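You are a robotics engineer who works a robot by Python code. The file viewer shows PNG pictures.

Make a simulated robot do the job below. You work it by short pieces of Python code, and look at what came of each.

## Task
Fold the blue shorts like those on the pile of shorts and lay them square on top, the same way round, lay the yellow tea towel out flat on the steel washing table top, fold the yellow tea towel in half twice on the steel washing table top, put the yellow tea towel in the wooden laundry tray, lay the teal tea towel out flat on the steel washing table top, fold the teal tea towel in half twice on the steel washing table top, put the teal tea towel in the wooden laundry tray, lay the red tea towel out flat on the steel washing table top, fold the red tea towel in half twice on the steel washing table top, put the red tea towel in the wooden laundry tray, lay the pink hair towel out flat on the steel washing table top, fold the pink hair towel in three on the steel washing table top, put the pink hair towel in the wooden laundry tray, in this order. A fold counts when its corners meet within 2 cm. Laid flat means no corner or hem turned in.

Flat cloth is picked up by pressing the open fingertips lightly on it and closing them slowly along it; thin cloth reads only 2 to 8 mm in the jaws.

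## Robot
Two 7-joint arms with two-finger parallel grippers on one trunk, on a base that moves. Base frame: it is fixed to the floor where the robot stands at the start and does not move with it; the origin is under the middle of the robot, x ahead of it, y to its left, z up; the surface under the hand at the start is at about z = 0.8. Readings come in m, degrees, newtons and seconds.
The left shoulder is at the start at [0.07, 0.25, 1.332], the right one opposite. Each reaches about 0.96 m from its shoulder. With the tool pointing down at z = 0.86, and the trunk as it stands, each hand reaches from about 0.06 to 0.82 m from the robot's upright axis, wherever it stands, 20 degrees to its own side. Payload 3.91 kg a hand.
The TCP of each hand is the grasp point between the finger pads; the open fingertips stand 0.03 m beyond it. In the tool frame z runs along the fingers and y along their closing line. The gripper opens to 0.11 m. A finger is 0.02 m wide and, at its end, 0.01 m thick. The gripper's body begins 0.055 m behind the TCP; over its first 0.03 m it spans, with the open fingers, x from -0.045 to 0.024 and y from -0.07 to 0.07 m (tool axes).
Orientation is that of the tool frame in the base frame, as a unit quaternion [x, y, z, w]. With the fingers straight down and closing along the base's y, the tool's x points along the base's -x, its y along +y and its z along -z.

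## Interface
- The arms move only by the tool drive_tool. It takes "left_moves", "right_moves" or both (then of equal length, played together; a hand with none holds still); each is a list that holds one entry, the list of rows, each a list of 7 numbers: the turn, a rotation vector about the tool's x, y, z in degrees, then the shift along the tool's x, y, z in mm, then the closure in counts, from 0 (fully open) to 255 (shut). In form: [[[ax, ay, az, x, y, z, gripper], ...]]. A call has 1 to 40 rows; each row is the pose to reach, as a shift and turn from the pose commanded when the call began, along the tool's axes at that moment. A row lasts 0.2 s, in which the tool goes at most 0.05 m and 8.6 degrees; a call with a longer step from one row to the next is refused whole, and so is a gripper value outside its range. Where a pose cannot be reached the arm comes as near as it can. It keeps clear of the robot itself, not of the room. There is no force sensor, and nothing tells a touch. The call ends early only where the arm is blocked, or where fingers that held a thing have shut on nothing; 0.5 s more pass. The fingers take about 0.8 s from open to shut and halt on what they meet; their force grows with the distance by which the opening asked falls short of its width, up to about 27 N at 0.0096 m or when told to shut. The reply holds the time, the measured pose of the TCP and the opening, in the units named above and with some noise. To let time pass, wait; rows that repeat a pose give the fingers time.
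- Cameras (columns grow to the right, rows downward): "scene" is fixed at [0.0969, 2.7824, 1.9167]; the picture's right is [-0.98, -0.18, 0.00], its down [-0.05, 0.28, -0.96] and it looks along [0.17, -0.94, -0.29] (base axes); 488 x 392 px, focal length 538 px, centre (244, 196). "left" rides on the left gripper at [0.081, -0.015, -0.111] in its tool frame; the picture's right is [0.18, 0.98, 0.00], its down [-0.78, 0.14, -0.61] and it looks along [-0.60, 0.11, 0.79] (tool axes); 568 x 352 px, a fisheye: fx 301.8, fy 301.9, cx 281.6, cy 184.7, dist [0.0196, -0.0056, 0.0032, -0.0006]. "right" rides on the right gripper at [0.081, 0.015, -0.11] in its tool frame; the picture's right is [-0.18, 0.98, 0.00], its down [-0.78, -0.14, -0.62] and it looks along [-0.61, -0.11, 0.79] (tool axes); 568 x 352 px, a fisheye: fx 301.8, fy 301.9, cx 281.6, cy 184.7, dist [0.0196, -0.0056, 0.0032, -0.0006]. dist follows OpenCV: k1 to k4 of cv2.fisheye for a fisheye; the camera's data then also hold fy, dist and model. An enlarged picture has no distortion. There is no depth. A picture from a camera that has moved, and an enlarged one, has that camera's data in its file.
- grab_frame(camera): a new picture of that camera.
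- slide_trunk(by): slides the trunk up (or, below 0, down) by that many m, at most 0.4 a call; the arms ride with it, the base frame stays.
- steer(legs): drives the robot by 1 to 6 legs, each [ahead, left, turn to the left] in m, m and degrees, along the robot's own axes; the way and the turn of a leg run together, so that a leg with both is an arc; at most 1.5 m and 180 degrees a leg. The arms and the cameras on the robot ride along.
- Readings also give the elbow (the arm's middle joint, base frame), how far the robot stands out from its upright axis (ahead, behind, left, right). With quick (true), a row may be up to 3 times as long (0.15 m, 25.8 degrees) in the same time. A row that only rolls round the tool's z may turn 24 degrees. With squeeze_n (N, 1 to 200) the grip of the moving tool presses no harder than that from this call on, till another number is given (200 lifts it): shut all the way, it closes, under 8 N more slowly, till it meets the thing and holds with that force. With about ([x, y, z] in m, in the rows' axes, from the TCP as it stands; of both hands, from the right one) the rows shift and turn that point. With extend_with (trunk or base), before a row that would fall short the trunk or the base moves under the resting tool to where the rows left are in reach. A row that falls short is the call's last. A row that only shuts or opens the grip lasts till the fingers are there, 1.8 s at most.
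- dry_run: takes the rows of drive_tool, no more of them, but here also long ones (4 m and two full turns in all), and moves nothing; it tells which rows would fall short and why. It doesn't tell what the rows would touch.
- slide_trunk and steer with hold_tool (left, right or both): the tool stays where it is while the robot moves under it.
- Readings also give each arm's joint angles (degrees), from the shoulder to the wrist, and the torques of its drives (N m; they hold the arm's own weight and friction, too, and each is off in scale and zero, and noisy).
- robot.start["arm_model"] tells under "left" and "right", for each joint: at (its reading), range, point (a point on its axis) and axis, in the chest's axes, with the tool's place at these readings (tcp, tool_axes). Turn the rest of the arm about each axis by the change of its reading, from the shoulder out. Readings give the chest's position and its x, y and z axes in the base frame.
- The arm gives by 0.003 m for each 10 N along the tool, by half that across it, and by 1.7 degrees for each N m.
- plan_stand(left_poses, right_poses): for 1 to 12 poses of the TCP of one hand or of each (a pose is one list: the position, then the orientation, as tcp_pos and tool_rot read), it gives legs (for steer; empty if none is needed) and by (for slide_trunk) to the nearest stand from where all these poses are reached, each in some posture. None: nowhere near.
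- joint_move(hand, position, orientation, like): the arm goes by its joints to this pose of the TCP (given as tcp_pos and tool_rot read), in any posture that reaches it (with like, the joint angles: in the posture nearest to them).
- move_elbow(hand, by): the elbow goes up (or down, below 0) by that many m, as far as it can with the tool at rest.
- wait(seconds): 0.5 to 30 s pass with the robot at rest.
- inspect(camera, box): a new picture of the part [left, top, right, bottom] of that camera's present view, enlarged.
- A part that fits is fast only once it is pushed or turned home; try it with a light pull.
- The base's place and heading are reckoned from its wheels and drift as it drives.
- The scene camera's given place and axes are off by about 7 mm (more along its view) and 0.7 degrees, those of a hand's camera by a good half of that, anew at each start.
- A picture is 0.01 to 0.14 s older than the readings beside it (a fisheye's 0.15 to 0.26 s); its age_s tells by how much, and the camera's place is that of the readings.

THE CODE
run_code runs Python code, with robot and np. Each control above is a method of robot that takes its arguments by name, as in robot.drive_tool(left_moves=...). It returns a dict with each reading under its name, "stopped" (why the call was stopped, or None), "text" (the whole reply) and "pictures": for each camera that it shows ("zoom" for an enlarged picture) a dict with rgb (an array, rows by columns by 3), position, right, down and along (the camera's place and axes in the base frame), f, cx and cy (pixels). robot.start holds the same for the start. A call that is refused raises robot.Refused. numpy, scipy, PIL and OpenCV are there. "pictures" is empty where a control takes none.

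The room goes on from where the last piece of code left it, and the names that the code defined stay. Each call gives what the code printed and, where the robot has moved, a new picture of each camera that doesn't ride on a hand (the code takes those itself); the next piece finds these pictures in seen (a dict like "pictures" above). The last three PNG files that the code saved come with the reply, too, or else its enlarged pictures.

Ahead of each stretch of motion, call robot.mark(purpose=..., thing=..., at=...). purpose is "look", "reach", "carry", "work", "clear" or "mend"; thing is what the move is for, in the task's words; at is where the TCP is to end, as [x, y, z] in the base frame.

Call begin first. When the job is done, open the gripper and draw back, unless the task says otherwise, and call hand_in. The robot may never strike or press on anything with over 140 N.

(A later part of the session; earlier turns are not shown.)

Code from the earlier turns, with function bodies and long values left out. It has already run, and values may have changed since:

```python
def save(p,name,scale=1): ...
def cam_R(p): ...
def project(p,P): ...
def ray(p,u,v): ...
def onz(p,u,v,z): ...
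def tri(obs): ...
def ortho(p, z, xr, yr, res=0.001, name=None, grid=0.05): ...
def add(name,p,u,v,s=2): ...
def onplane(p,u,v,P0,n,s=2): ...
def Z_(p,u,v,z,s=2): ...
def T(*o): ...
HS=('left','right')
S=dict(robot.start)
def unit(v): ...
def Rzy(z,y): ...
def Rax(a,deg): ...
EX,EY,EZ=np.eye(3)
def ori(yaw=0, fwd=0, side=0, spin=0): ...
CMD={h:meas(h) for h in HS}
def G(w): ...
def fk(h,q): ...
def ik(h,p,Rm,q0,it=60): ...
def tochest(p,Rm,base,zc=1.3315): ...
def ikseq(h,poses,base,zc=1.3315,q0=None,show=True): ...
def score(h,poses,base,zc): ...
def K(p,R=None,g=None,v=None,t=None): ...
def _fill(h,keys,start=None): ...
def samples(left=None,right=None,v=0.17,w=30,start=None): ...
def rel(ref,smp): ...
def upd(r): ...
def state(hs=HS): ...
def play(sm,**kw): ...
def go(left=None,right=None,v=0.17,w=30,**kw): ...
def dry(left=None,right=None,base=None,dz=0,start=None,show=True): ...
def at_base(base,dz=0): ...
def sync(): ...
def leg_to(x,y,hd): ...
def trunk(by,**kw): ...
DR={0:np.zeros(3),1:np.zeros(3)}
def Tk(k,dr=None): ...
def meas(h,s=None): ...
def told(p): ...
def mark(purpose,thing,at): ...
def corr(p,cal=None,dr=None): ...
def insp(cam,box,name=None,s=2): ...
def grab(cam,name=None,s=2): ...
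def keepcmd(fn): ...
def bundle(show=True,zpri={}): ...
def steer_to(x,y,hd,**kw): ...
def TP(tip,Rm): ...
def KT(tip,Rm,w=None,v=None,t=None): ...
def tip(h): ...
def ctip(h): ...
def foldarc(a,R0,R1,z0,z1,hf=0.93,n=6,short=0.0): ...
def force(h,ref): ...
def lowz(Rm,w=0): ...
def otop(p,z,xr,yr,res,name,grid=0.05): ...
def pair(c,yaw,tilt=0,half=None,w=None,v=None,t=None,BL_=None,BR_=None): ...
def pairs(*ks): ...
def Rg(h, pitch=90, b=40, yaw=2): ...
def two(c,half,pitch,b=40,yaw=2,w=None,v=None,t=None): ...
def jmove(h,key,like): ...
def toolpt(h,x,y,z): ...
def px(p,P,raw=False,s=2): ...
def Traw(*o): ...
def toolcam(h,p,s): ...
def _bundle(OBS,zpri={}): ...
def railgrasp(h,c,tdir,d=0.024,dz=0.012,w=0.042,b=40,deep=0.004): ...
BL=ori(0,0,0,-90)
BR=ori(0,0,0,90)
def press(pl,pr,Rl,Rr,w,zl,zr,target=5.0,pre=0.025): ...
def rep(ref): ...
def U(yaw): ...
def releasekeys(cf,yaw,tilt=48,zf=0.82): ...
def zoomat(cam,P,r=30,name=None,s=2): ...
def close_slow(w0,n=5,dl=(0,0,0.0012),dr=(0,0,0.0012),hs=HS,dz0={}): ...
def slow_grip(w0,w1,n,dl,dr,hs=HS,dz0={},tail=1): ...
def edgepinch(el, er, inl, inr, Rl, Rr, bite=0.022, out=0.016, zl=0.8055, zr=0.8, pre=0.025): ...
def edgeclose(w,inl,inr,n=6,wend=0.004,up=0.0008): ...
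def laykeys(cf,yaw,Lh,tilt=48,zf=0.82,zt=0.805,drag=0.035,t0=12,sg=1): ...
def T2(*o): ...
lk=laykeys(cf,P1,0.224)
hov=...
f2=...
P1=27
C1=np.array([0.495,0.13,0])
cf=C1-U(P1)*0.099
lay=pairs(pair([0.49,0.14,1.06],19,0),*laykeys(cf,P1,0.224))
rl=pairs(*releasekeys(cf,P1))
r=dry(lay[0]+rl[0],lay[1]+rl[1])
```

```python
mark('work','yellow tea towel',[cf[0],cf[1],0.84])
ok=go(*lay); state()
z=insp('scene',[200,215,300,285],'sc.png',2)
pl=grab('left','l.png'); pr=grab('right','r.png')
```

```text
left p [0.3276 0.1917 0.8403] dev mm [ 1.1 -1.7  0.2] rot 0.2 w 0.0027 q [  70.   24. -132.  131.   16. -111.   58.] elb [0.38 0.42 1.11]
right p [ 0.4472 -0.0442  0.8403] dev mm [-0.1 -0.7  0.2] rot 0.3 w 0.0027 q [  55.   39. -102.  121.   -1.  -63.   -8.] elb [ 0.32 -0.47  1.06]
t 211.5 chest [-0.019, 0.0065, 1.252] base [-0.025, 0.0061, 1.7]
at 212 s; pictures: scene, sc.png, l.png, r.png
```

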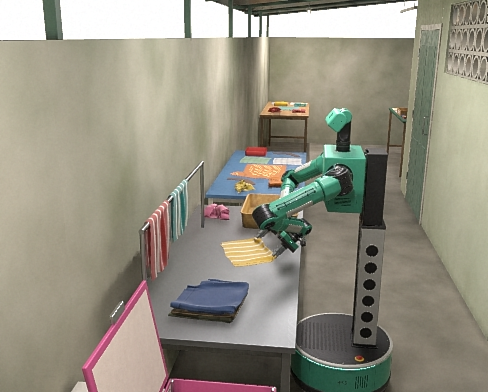

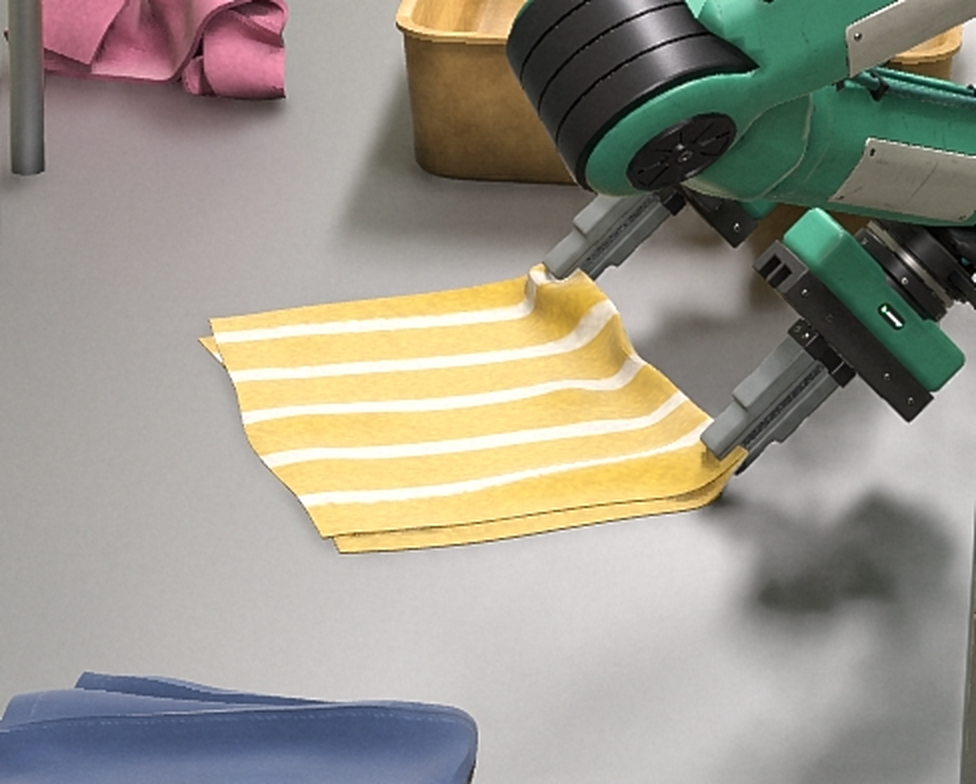

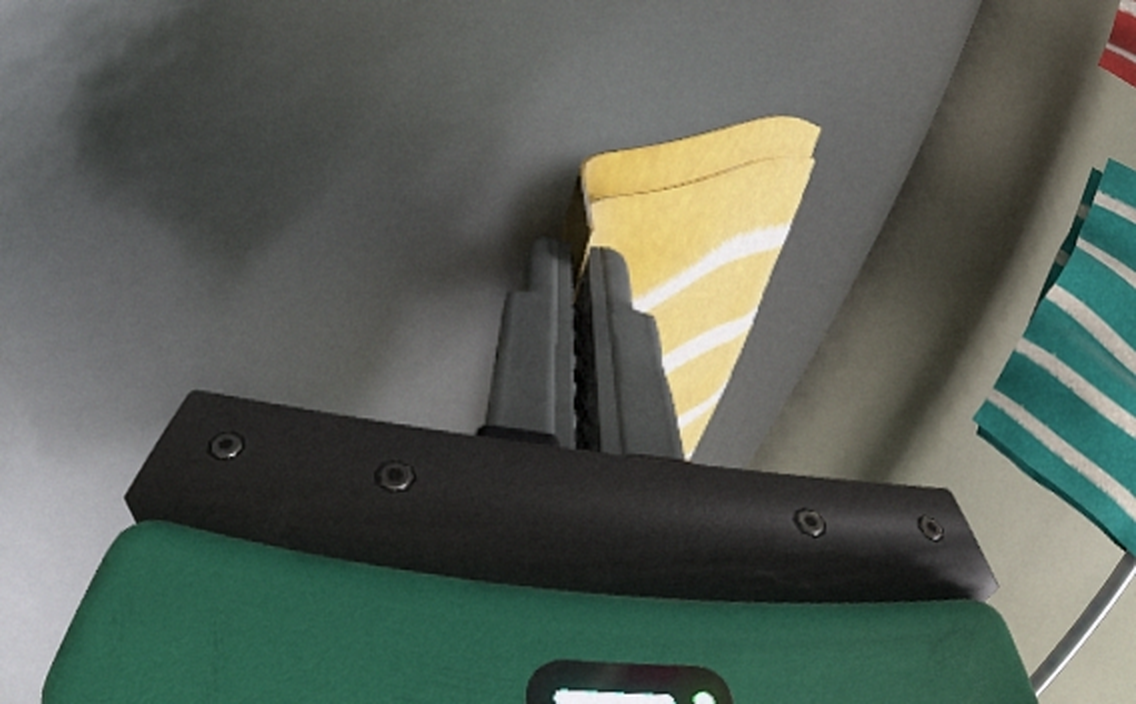

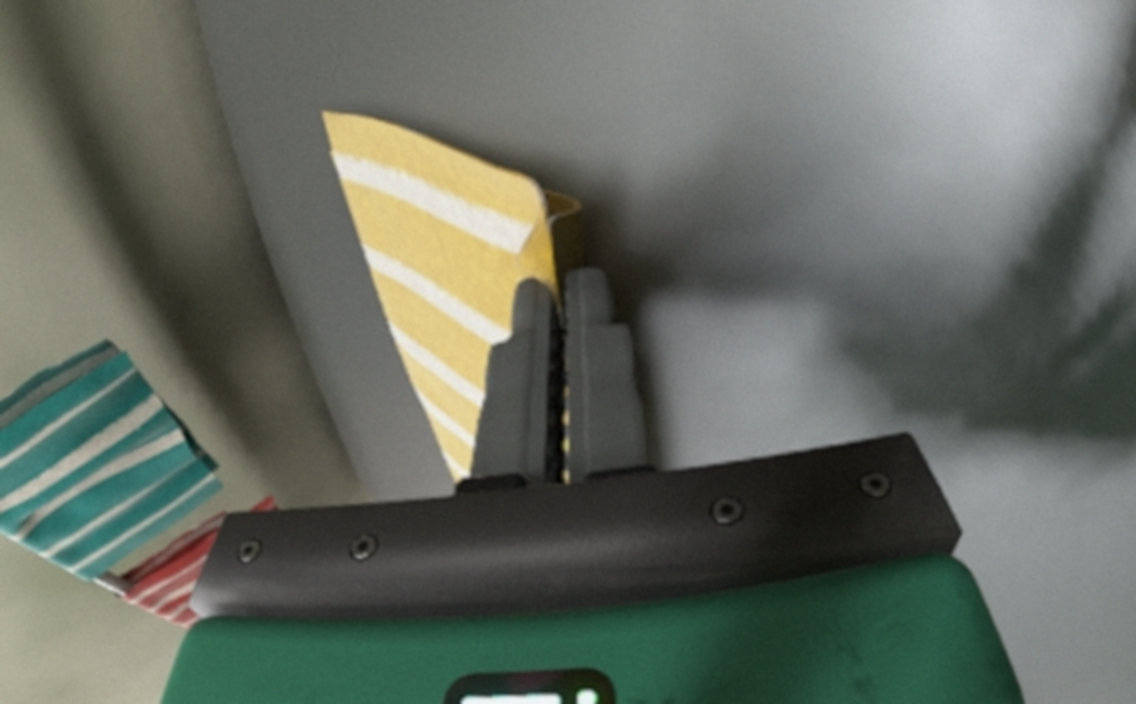

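```python
zl=insp('left',[340,30,440,110],'l.png',2)
zr=insp('right',[130,30,230,110],'r.png',2)
for n,(u,v) in dict(TR=(210,320),BR=(198,338),TL=(322,537),BL=(339,553)).items(): print(n,Z_(z,u,v,0.807))
print('left cam', Z_(pl,821,127,0.807),Z_(pl,815,158,0.809))
print('right cam', Z_(pr,322,111,0.809))
otop(z,0.807,(0.28,0.75),(-0.12,0.42),0.0006,'top.png',0.05)
```

```text
TR [0.6648 0.02   0.807 ]
BR [0.6661 0.0484 0.807 ]
TL [0.5473 0.3115 0.807 ]
BL [0.535 0.33  0.807]
left cam [0.5211 0.321  0.807 ] [0.5306 0.3061 0.809 ]
right cam [0.6469 0.0043 0.809 ]
at 212 s; pictures: l.png, r.png, top.png
```

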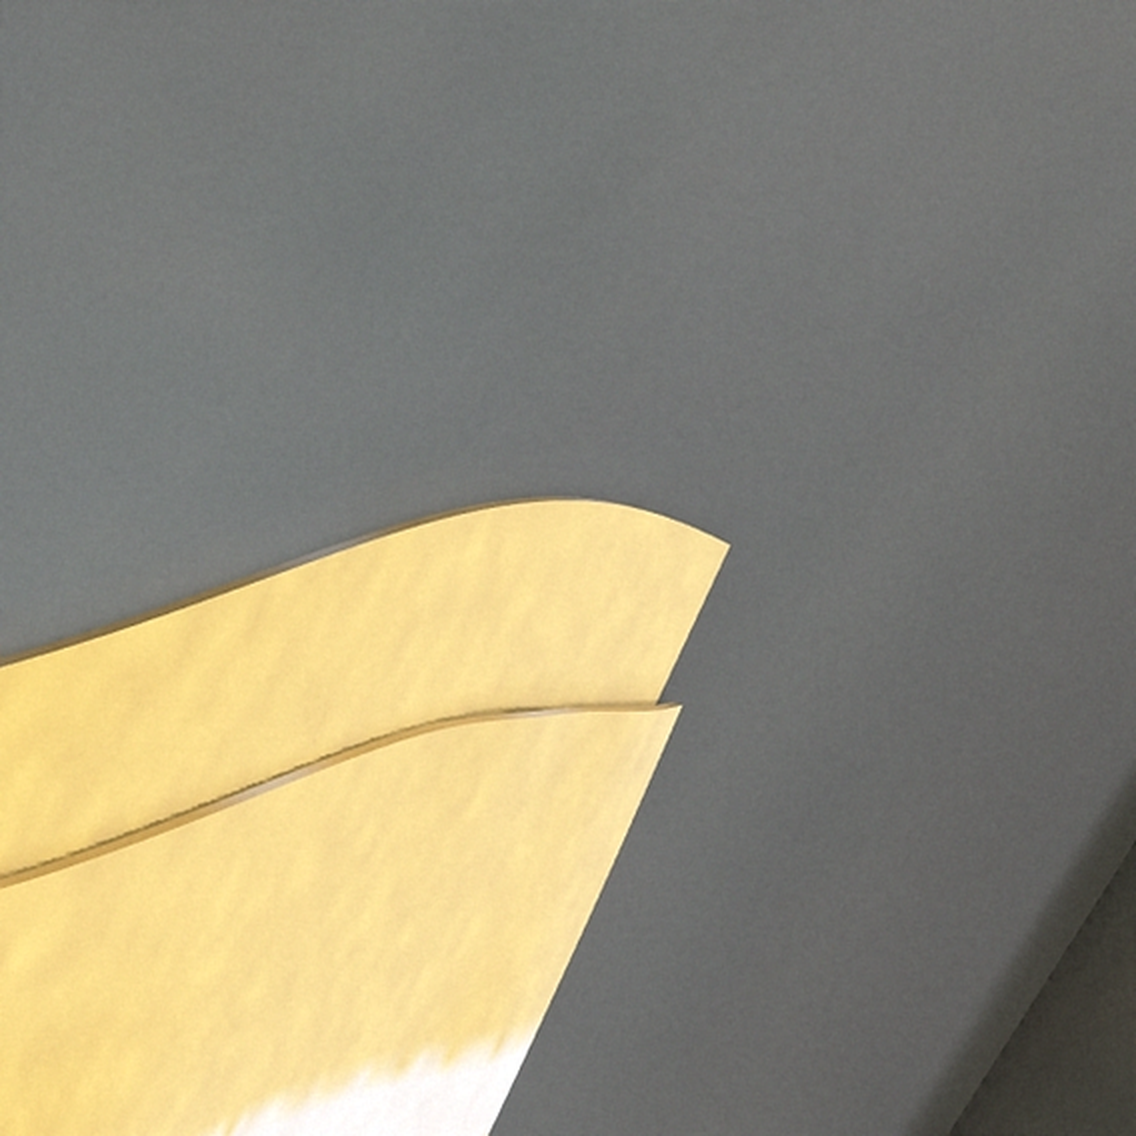

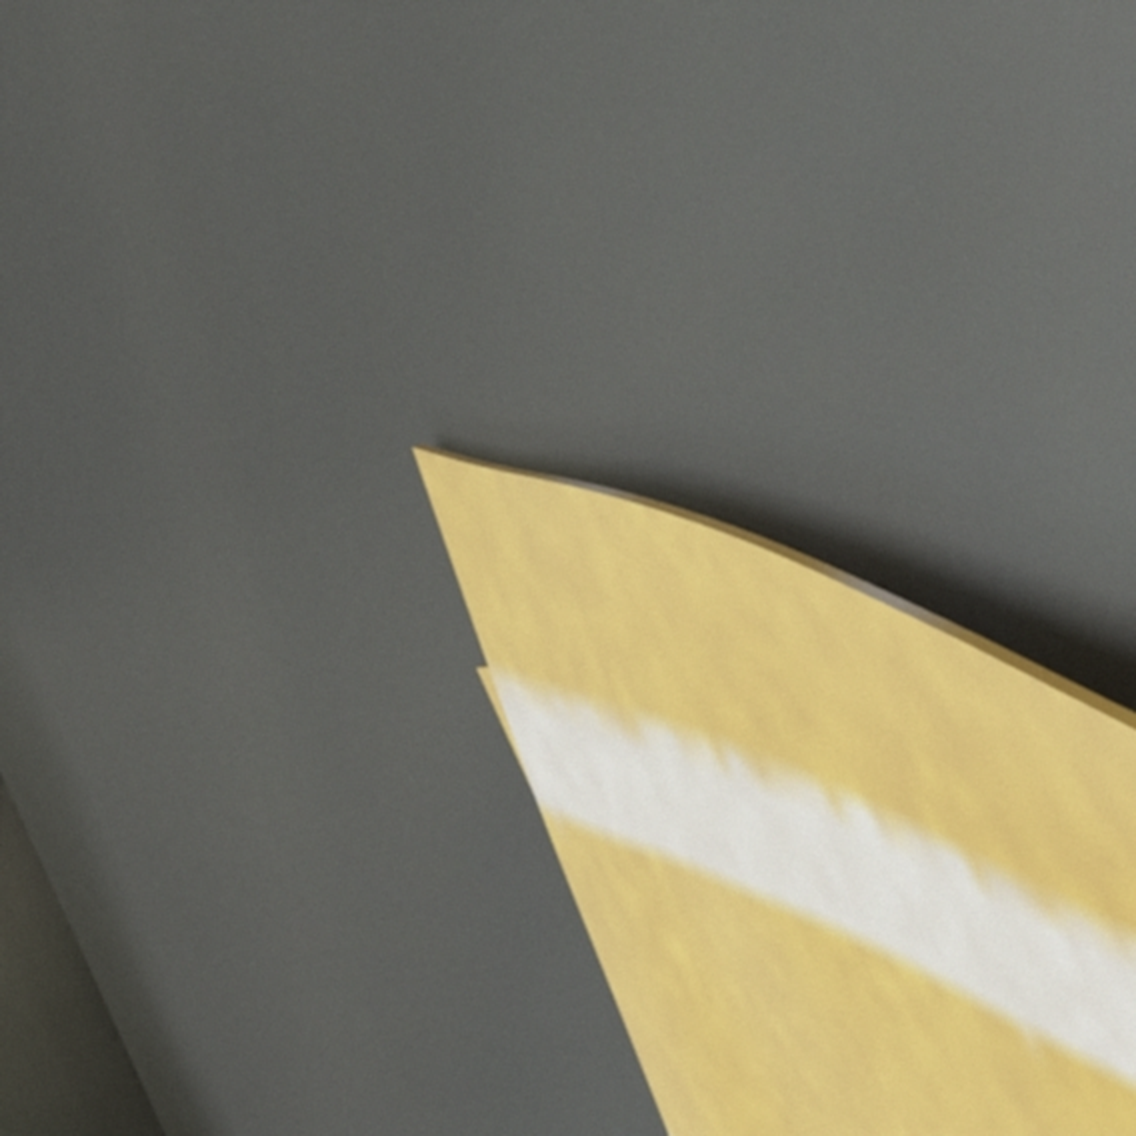

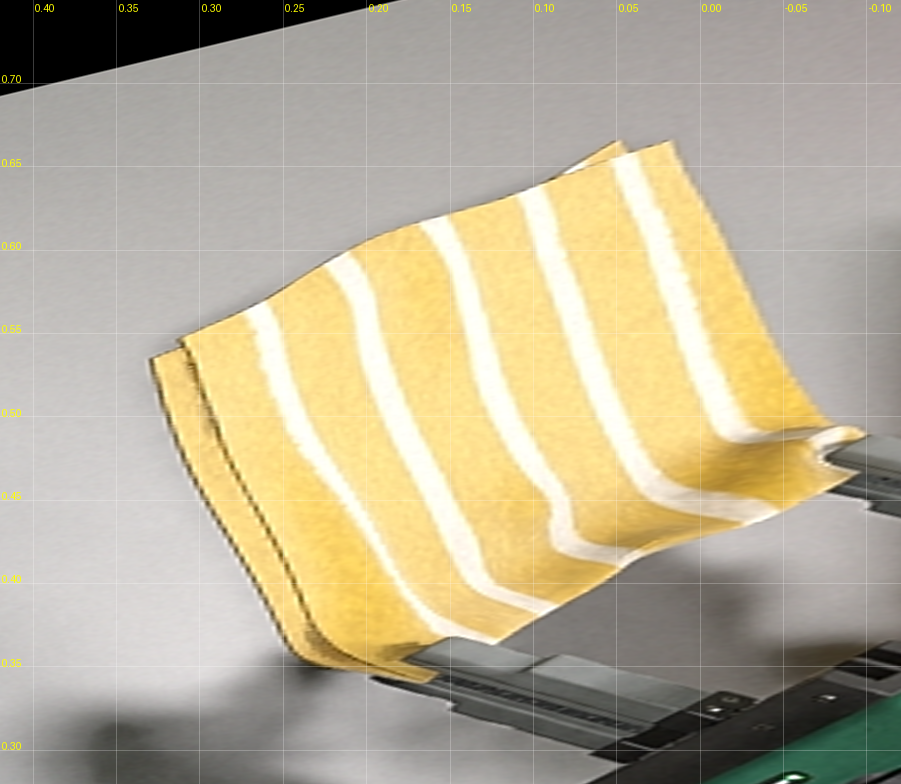

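```python
P2=P1-90; e=U(P2); u=U(P1)
Lmid=np.array([0.521,0.321,0])-u*0.1175   # middle of the left side edge
hov=[pair([0.385,0.13,0.90],P1-25,20,half=0.12,w=0.035),pair(Lmid+e*0.01+EZ*0.885,P2,0,half=0.097,w=0.04)]
test=[pair(Lmid+e*0.005+EZ*0.806,P2,0,half=0.097),pair(Lmid+e*0.07+EZ*0.91,P2,-5,half=0.097),pair(Lmid+e*0.155+EZ*0.945,P2,-12,half=0.097),pair(Lmid+e*0.25+EZ*0.89,P2,-25,half=0.097),pair(Lmid+e*0.295+EZ*0.825,P2,-40,half=0.097),pair(Lmid+e*0.34+EZ*0.84,P2,-40,half=0.097)]
ks=pairs(*releasekeys(cf,P1),*hov,*test)
r=dry(*ks)
for a,b in zip(*ks): print(a['p']+0.03*a['R'][:,2],b['p']+0.03*b['R'][:,2])
```

```text
40 rows: left hand would fall short: row 38, 39, 40 (row 38: joint 2 at its end (1 is at the shoulder); short by 0.008 m and 1.0 degrees; no clear posture reaches the last pose from here; it does with the base 0.1 m ahead and 0.0 to the left and the trunk moved by -0.15; with extend_with the robot looks for a place from which the rows are in reach)
[0.3437 0.2022 0.826 ] [ 0.4645 -0.0348  0.826 ]
[0.3108 0.1854 0.84  ] [ 0.4315 -0.0516  0.84  ]
[0.3808 0.2499 0.9   ] [0.3892 0.0101 0.9   ]
[0.5073 0.3028 0.885 ] [0.3344 0.2147 0.885 ]
[0.505  0.3072 0.806 ] [0.3321 0.2192 0.806 ]
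[0.5345 0.2493 0.91  ] [0.3617 0.1612 0.91  ]
[0.5731 0.1736 0.945 ] [0.4002 0.0855 0.945 ]
[0.6162 0.0889 0.89  ] [0.4434 0.0009 0.89  ]
[0.6367 0.0488 0.825 ] [ 0.4638 -0.0392  0.825 ]
[0.6571 0.0088 0.84  ] [ 0.4842 -0.0793  0.84  ]
at 212 s; pictures: scene
```

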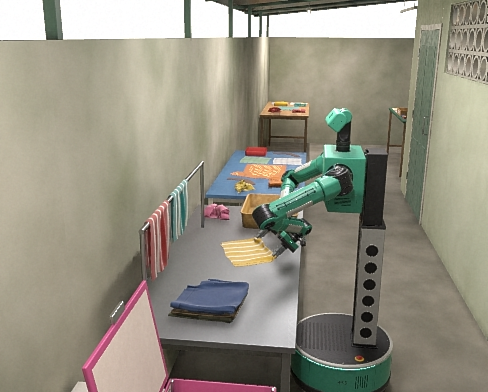

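```python
mark('clear','yellow tea towel',[0.37,0.07,0.87])
ok=go(*pairs(*releasekeys(cf,P1)))
mark('reach','yellow tea towel',Lmid+EZ*0.9)
hov=[pair([0.385,0.13,0.90],P1-25,20,half=0.12,w=0.035),pair(Lmid+e*0.02+EZ*0.885,P2,0,half=0.097,w=0.044)]
ok=go(*pairs(*hov),w=35); state()
z=insp('scene',[200,215,300,285],'sc.png',2)
pl=grab('left','l.png'); pr=grab('right','r.png')
```

```text
left p [0.513  0.2929 0.9151] dev mm [ 1.2 -1.   0.1] rot 0.3 w 0.0425 q [  97.   46. -122.  104.   88.  -63.  -98.] elb [0.32 0.54 1.28]
right p [0.339  0.2057 0.9153] dev mm [ 0.1 -0.1  0.3] rot 0.3 w 0.0452 q [  59.   -7.  -85.   95.   60. -100.   73.] elb [ 0.39 -0.16  1.05]
t 217.7 chest [-0.0187, 0.0087, 1.2518] base [-0.025, 0.0061, 1.7]
at 218 s; pictures: scene, sc.png, l.png, r.png
```

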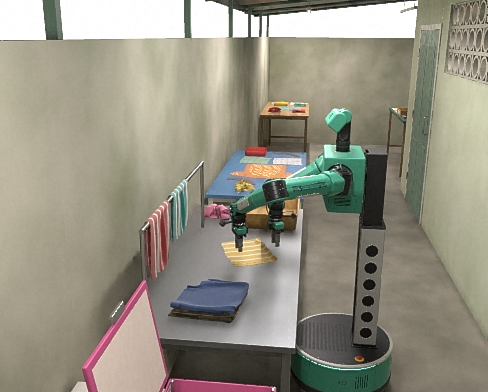

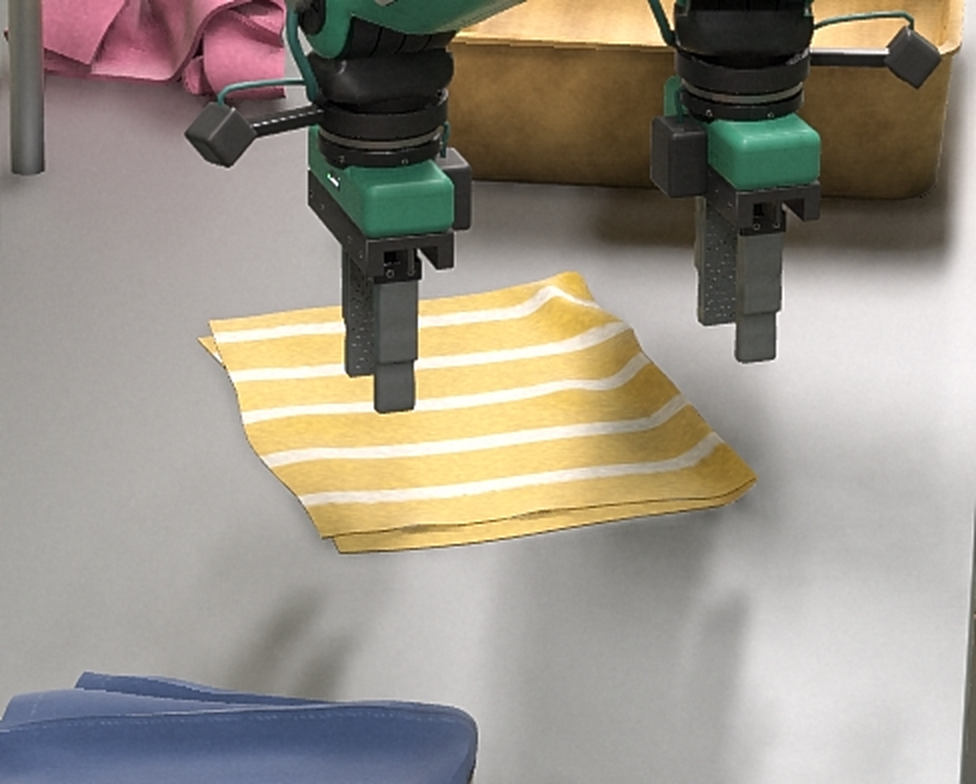

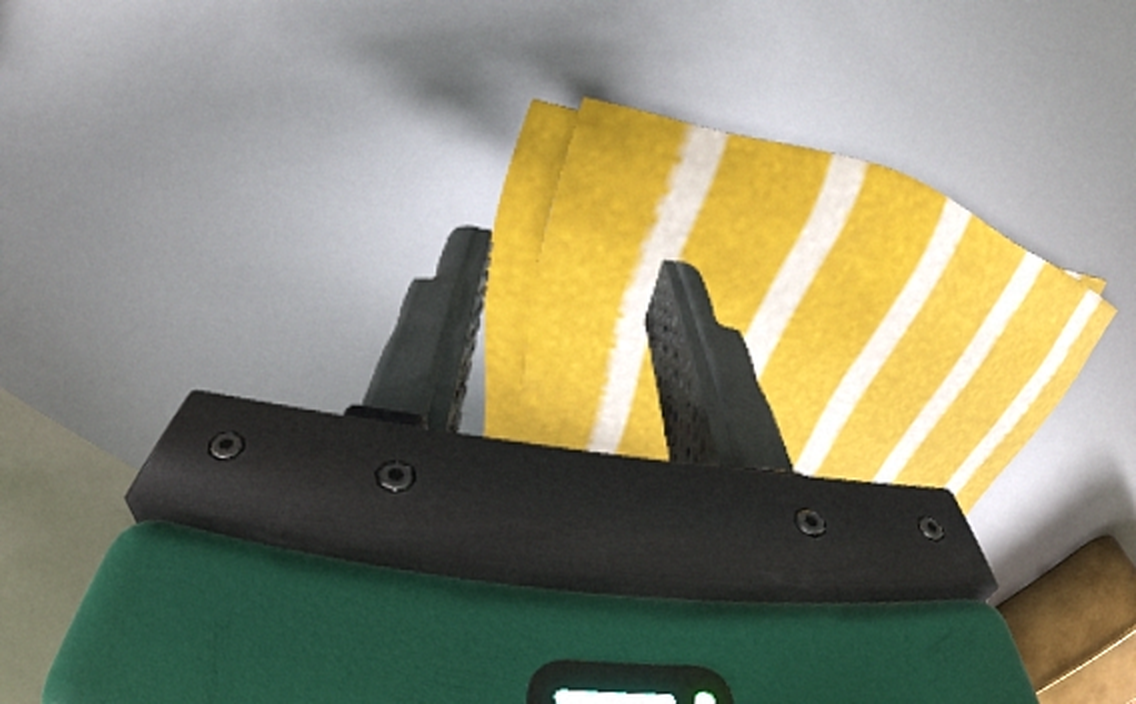

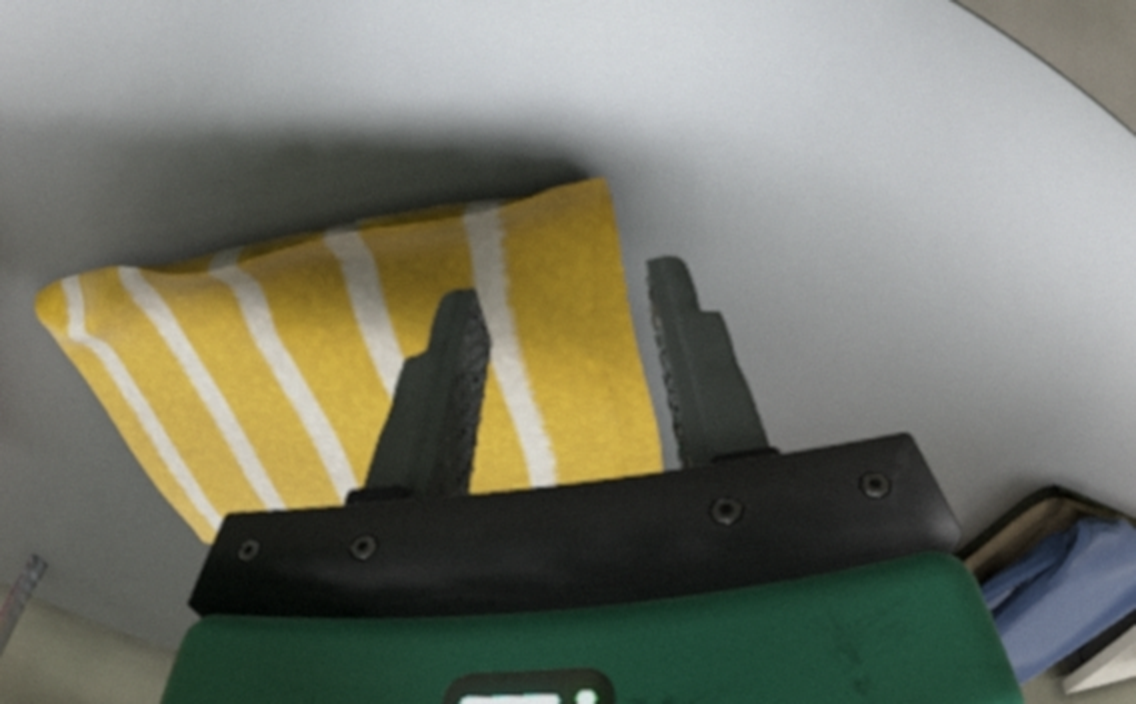

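```python
def loc(P): 
    d=np.array(P)-np.array([0.521,0.321,0]); return np.round([d@e,d@u,P[2]],4)
for n,(a,b) in dict(BL=(533,99),TL=(584,97),BR=(1107,279),TR=(1117,311)).items(): P=Z_(pl,a,b,0.807); print(n,P,loc(P))
P=T((pr,606,178),(z,756,482)); print('foldL',P)
P=T((pr,37,297),(z,570,272)); print('foldR',P)
z2=insp('scene',[250,232,285,268],'sc.png',2)
otop(pl,0.807,(0.28,0.72),(-0.1,0.4),0.0006,'tl.png',0.05)
otop(pr,0.807,(0.28,0.72),(-0.1,0.4),0.0006,'tr.png',0.05)
```

```text
BL [0.5275 0.3212 0.807 ] [0.0027 0.0059 0.807 ]
TL [0.5388 0.3072 0.807 ] [0.0204 0.0096 0.807 ]
BR [0.6624 0.0438 0.807 ] [0.3112 0.0001 0.807 ]
TR [0.6606 0.014  0.807 ] [ 0.337 -0.015  0.807]
foldL (array([0.3284, 0.2168, 0.811 ]), [0.0026, 0.0026])
foldR (array([ 0.4655, -0.075 ,  0.8065]), [0.0062, 0.0062])
at 218 s; pictures: sc.png, tl.png, tr.png
```

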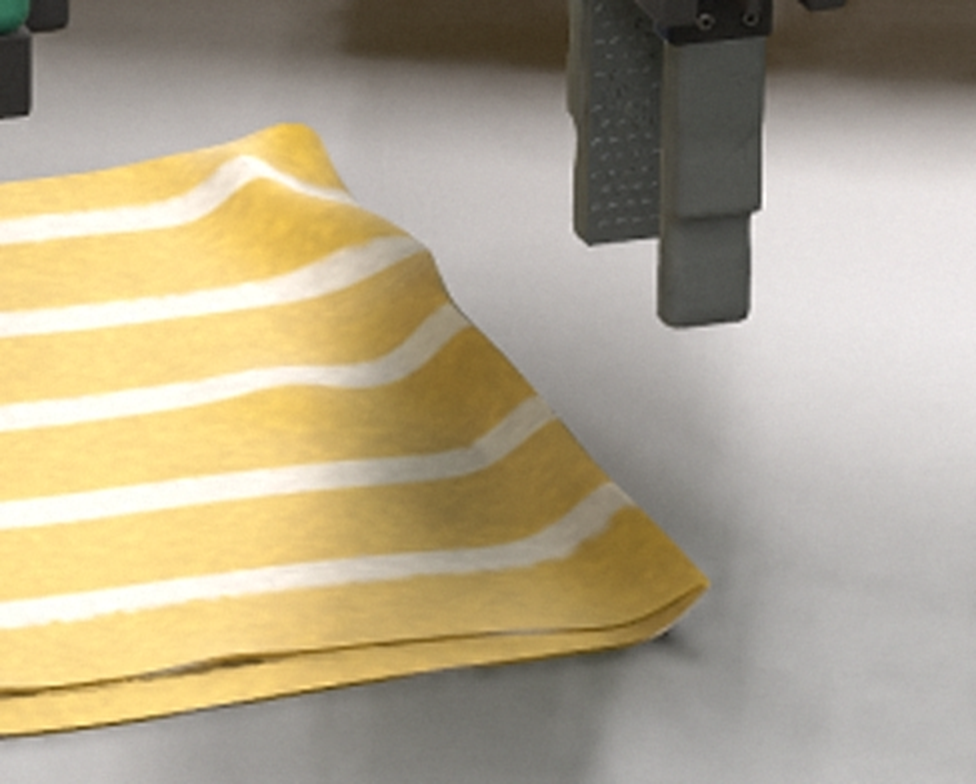

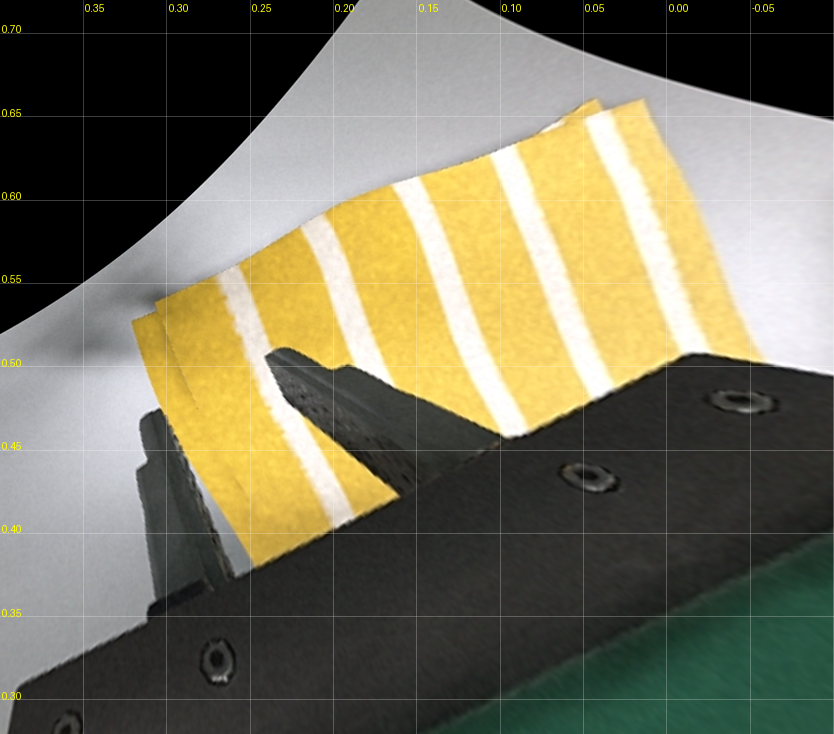

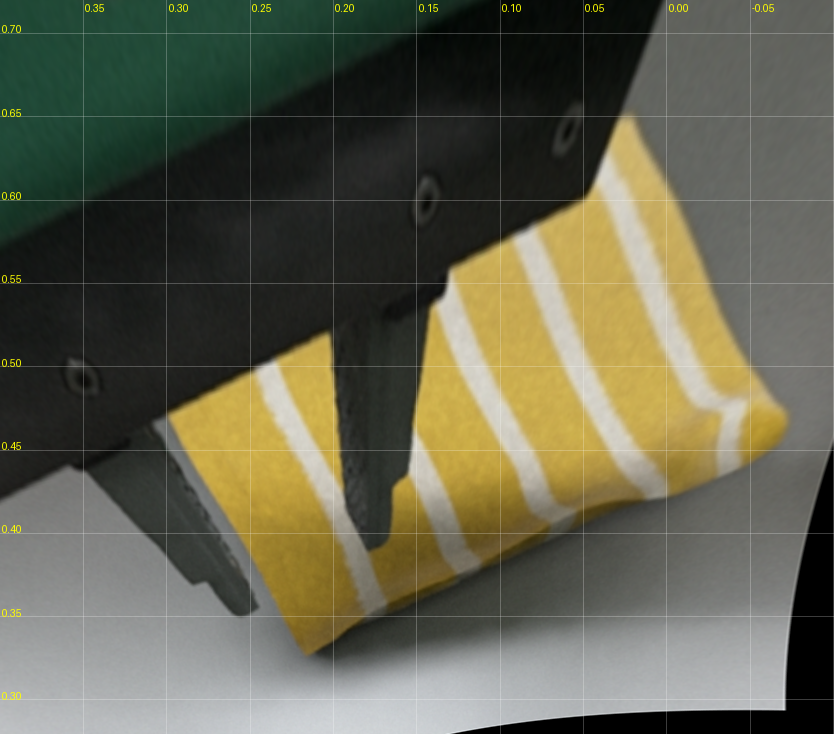

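```python
O=np.array([0.521,0.321,0]); W_=lambda s,t,zz=0: O+e*s+u*t+EZ*zz
Y=Rax(EZ,P2); RL=Y@BL; RR=Y@BR
wL=0.050; wR=0.038
cL=W_(-0.005+wL/2,-0.013); cR=W_(0.004-0.014+wR/2,-0.198)
mark('work','yellow tea towel',cL+EZ*0.836)
ref=dict(S)
go([KT(cL+EZ*0.825,RL,wL,v=0.12),KT(cL+EZ*0.806,RL,v=0.04)],[KT(cR+EZ*0.822,RR,wR,v=0.12),KT(cR+EZ*0.8005,RR,v=0.04)])
rep(ref)
pl=grab('left','l.png'); pr=grab('right','r.png')
```

```text
left tip [0.5198 0.296  0.8078] dev [ 1.3 -1.1  1.8] F [ 1.9 -2.5  1.5] w 0.0503
right tip [0.348  0.2227 0.8015] dev [-0.7 -0.4  1. ] F [ 1.2 -1.2  1.1] w 0.0374
at 219 s; pictures: scene, l.png, r.png
```

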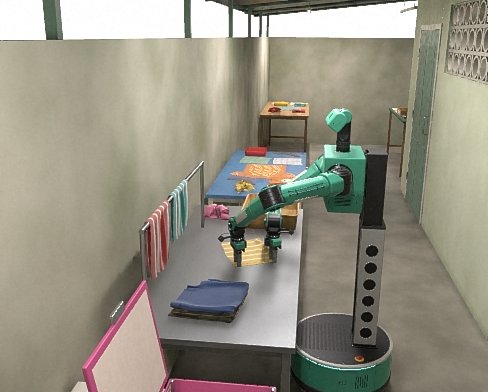

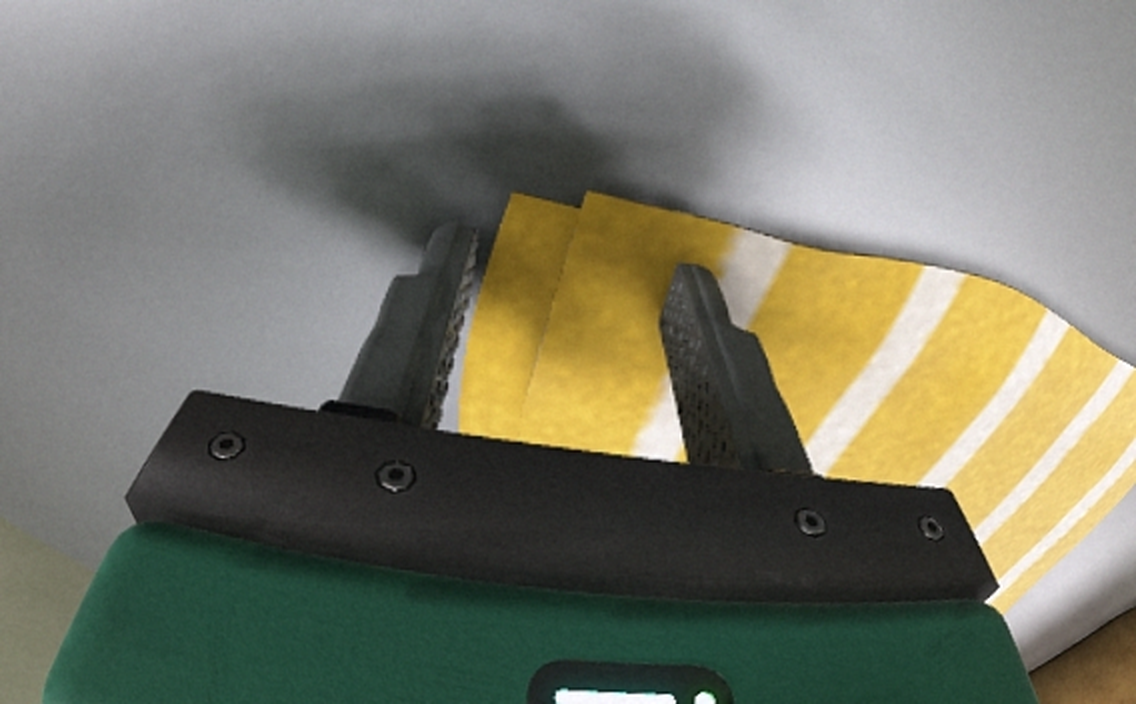

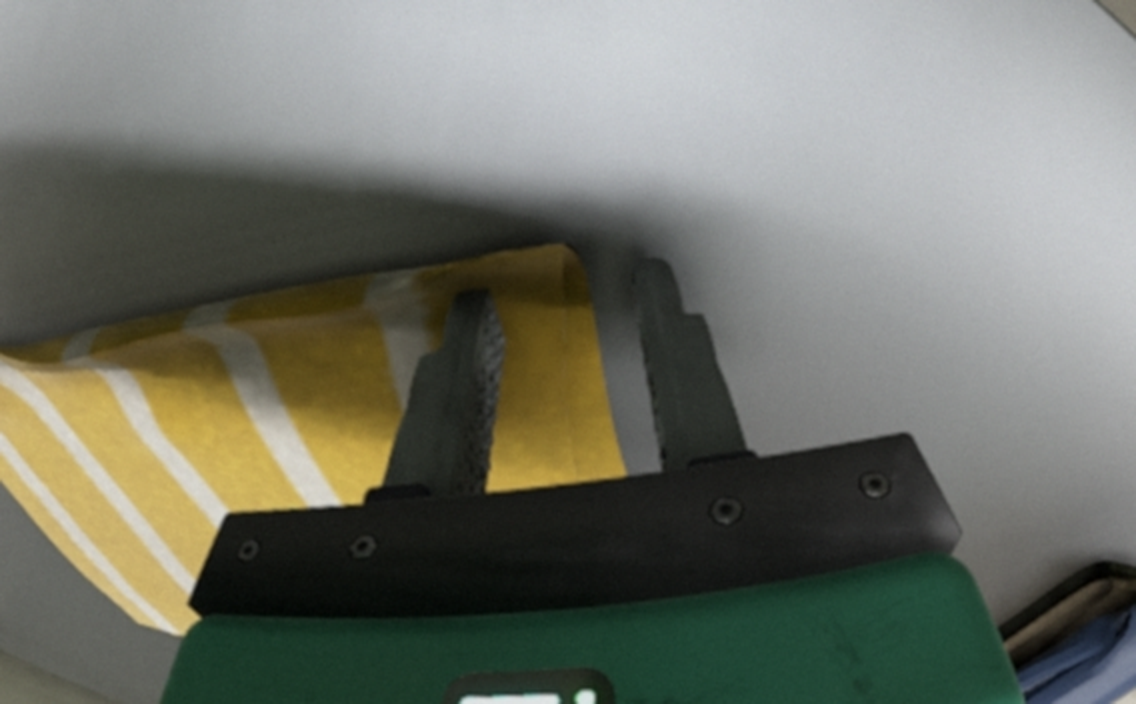

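```python
ok=slow_grip(0.050,0.029,5,-e*0.0105-u*0.002,(0,0,0),hs=('left',),tail=0)
rep(ref)
z=insp('scene',[200,215,300,285],'sc.png',2)
pl=grab('left','l.png'); zl=insp('left',[400,80,568,300],'l2.png',2)
```

```text
left tip [0.5141 0.3039 0.8077] dev [ 2.2 -1.7  1.7] F [ 4.3 -4.1  0.7] w 0.0293
right tip [0.3479 0.2228 0.8016] dev [-0.8 -0.3  1.1] F [1.4 0.6 0.3] w 0.0371
at 221 s; pictures: scene, sc.png, l.png, l2.png
```

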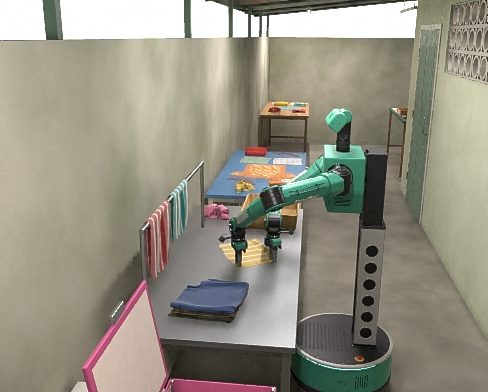

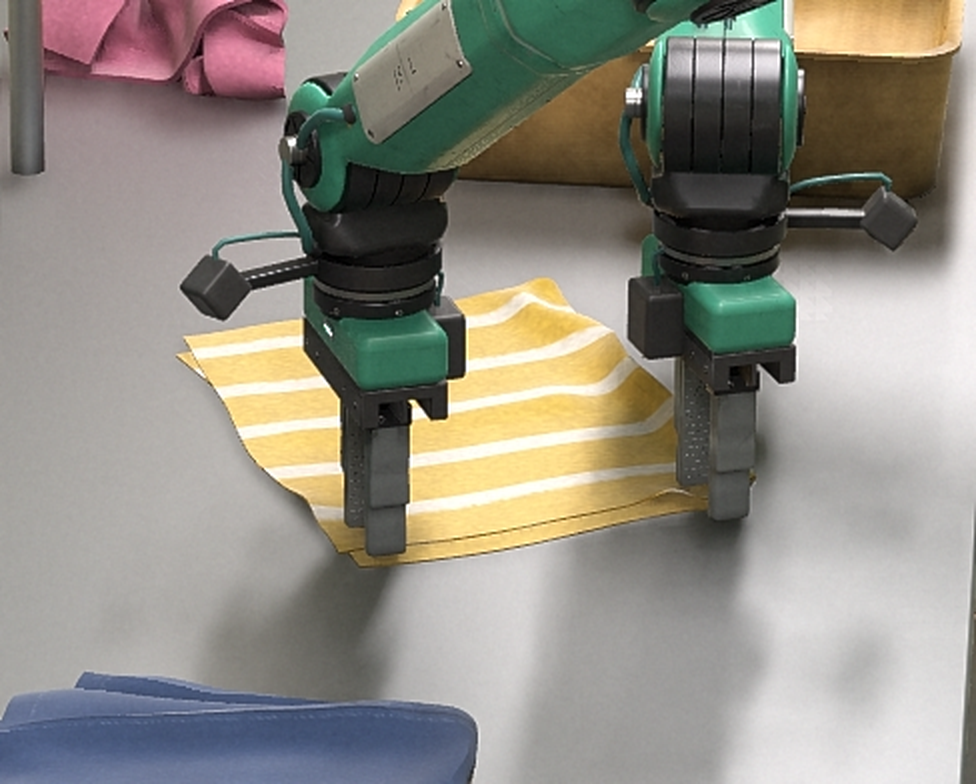

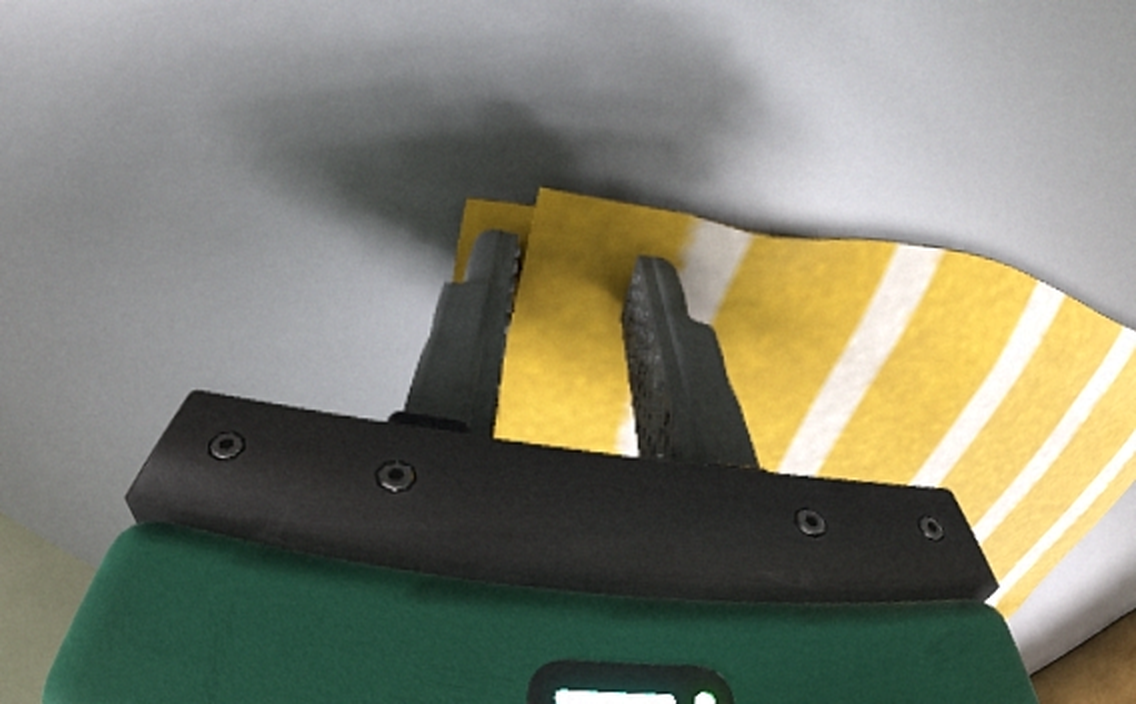

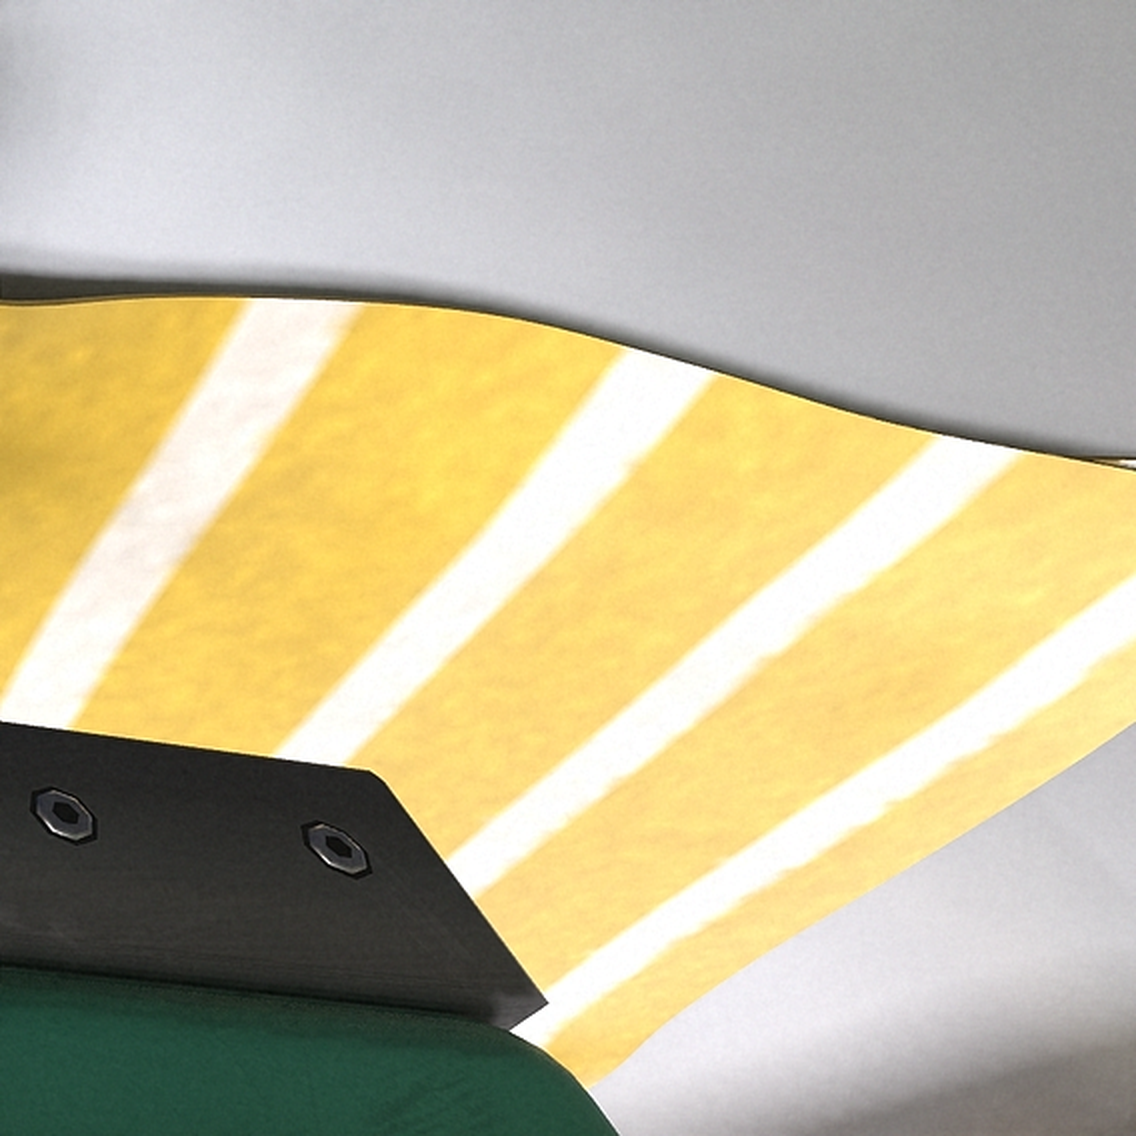

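```python
mark('mend','yellow tea towel',ctip('left')+EZ*0.06)
p,Rm=CMD['left']; ws=list(np.linspace(0.029,0.013,4)[1:])+[0,0]
sm={'left':[(p+e*min(0.0125,(0.029-x)/2)+EZ*0.0008*(i+1)/5,Rm,G(x)) for i,x in enumerate(ws)]}
play(sm); rep(ref)
pl=grab('left','l0.png')
t0=ctip('left')
if S['left_grip_width']>0.001:
    go([KT(t0+EZ*0.03-u*0.003-e*0.002,RL,v=0.06)],None); rep(ref)
z=insp('scene',[200,215,300,285],'sc.png',2)
pl=grab('left','l.png')
```

```text
left tip [0.5178 0.2938 0.8086] dev [ 0.2 -0.9  1.8] F [-0.3 -3.7 -0.2] w 0.0078
right tip [0.3486 0.2229 0.8016] dev [-0.2 -0.2  1.1] F [3.  1.6 0.7] w 0.0371
STOPPED stopped in row 3 (left hand): the held thing left the tool; the commanded pose is now the measured one 
 clock: 223.1
left_tcp_pos: [0.5288, 0.2878, 0.8669]
left_tool_rot: [0.974, 0.227, -0.001, -0.001]
left_grip_width: 0.0
left_joint angles: [91.9, 44.1, -122.4, 100.4, 85.2, -59.3, -98.3]
left_joint torques: [24.29, -0.02, 8.57, -0.4, -0.12, 0.03, 0.14]
left_elbow: [0.329, 0.5349, 1.251]
right_tcp_pos: [0.3613, 0.2179, 0.8316]
right_tool_rot: [-0.23, 0.973, 0.0, 0.001]
right_grip_width: 0.0371
right_joint angles: [55.0, -8.1, -90.7, 85.3, 54.8, -91.3, 68.5]
right_joint torques: [18.01, -9.59, 8.06, 4.93, 0.06, -0.05, 0.25]
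right_elbow: [0.3739, -0.154, 1.0261]
left joints allow a turn about the tool's z of: [70.0, -270.0]
trunk travel left (down, up): [-0.687, 0.253]
robot x, y, heading: [-0.025, 0.0061, 1.7]
stands out: [0.65, 0.29, 0.61, 0.32]
chest position: [-0.0188, 0.0089, 1.2511]
chest axes: [[0.9994, 0.0336, -0.0036], [-0.0336, 0.9994, -0.0017], [0.0035, 0.0018, 1.0]]
stopped in ro
left tip [0.5151 0.294  0.8369] dev [0. 0. 0.] F [ 1.7 -1.3 -2.3] w 0.0
right tip [0.3482 0.2227 0.8016] dev [-0.5 -0.4  1.1] F [1.8 0.4 1.7] w 0.0371
at 223 s; pictures: scene, l0.png, sc.png, l.png
```

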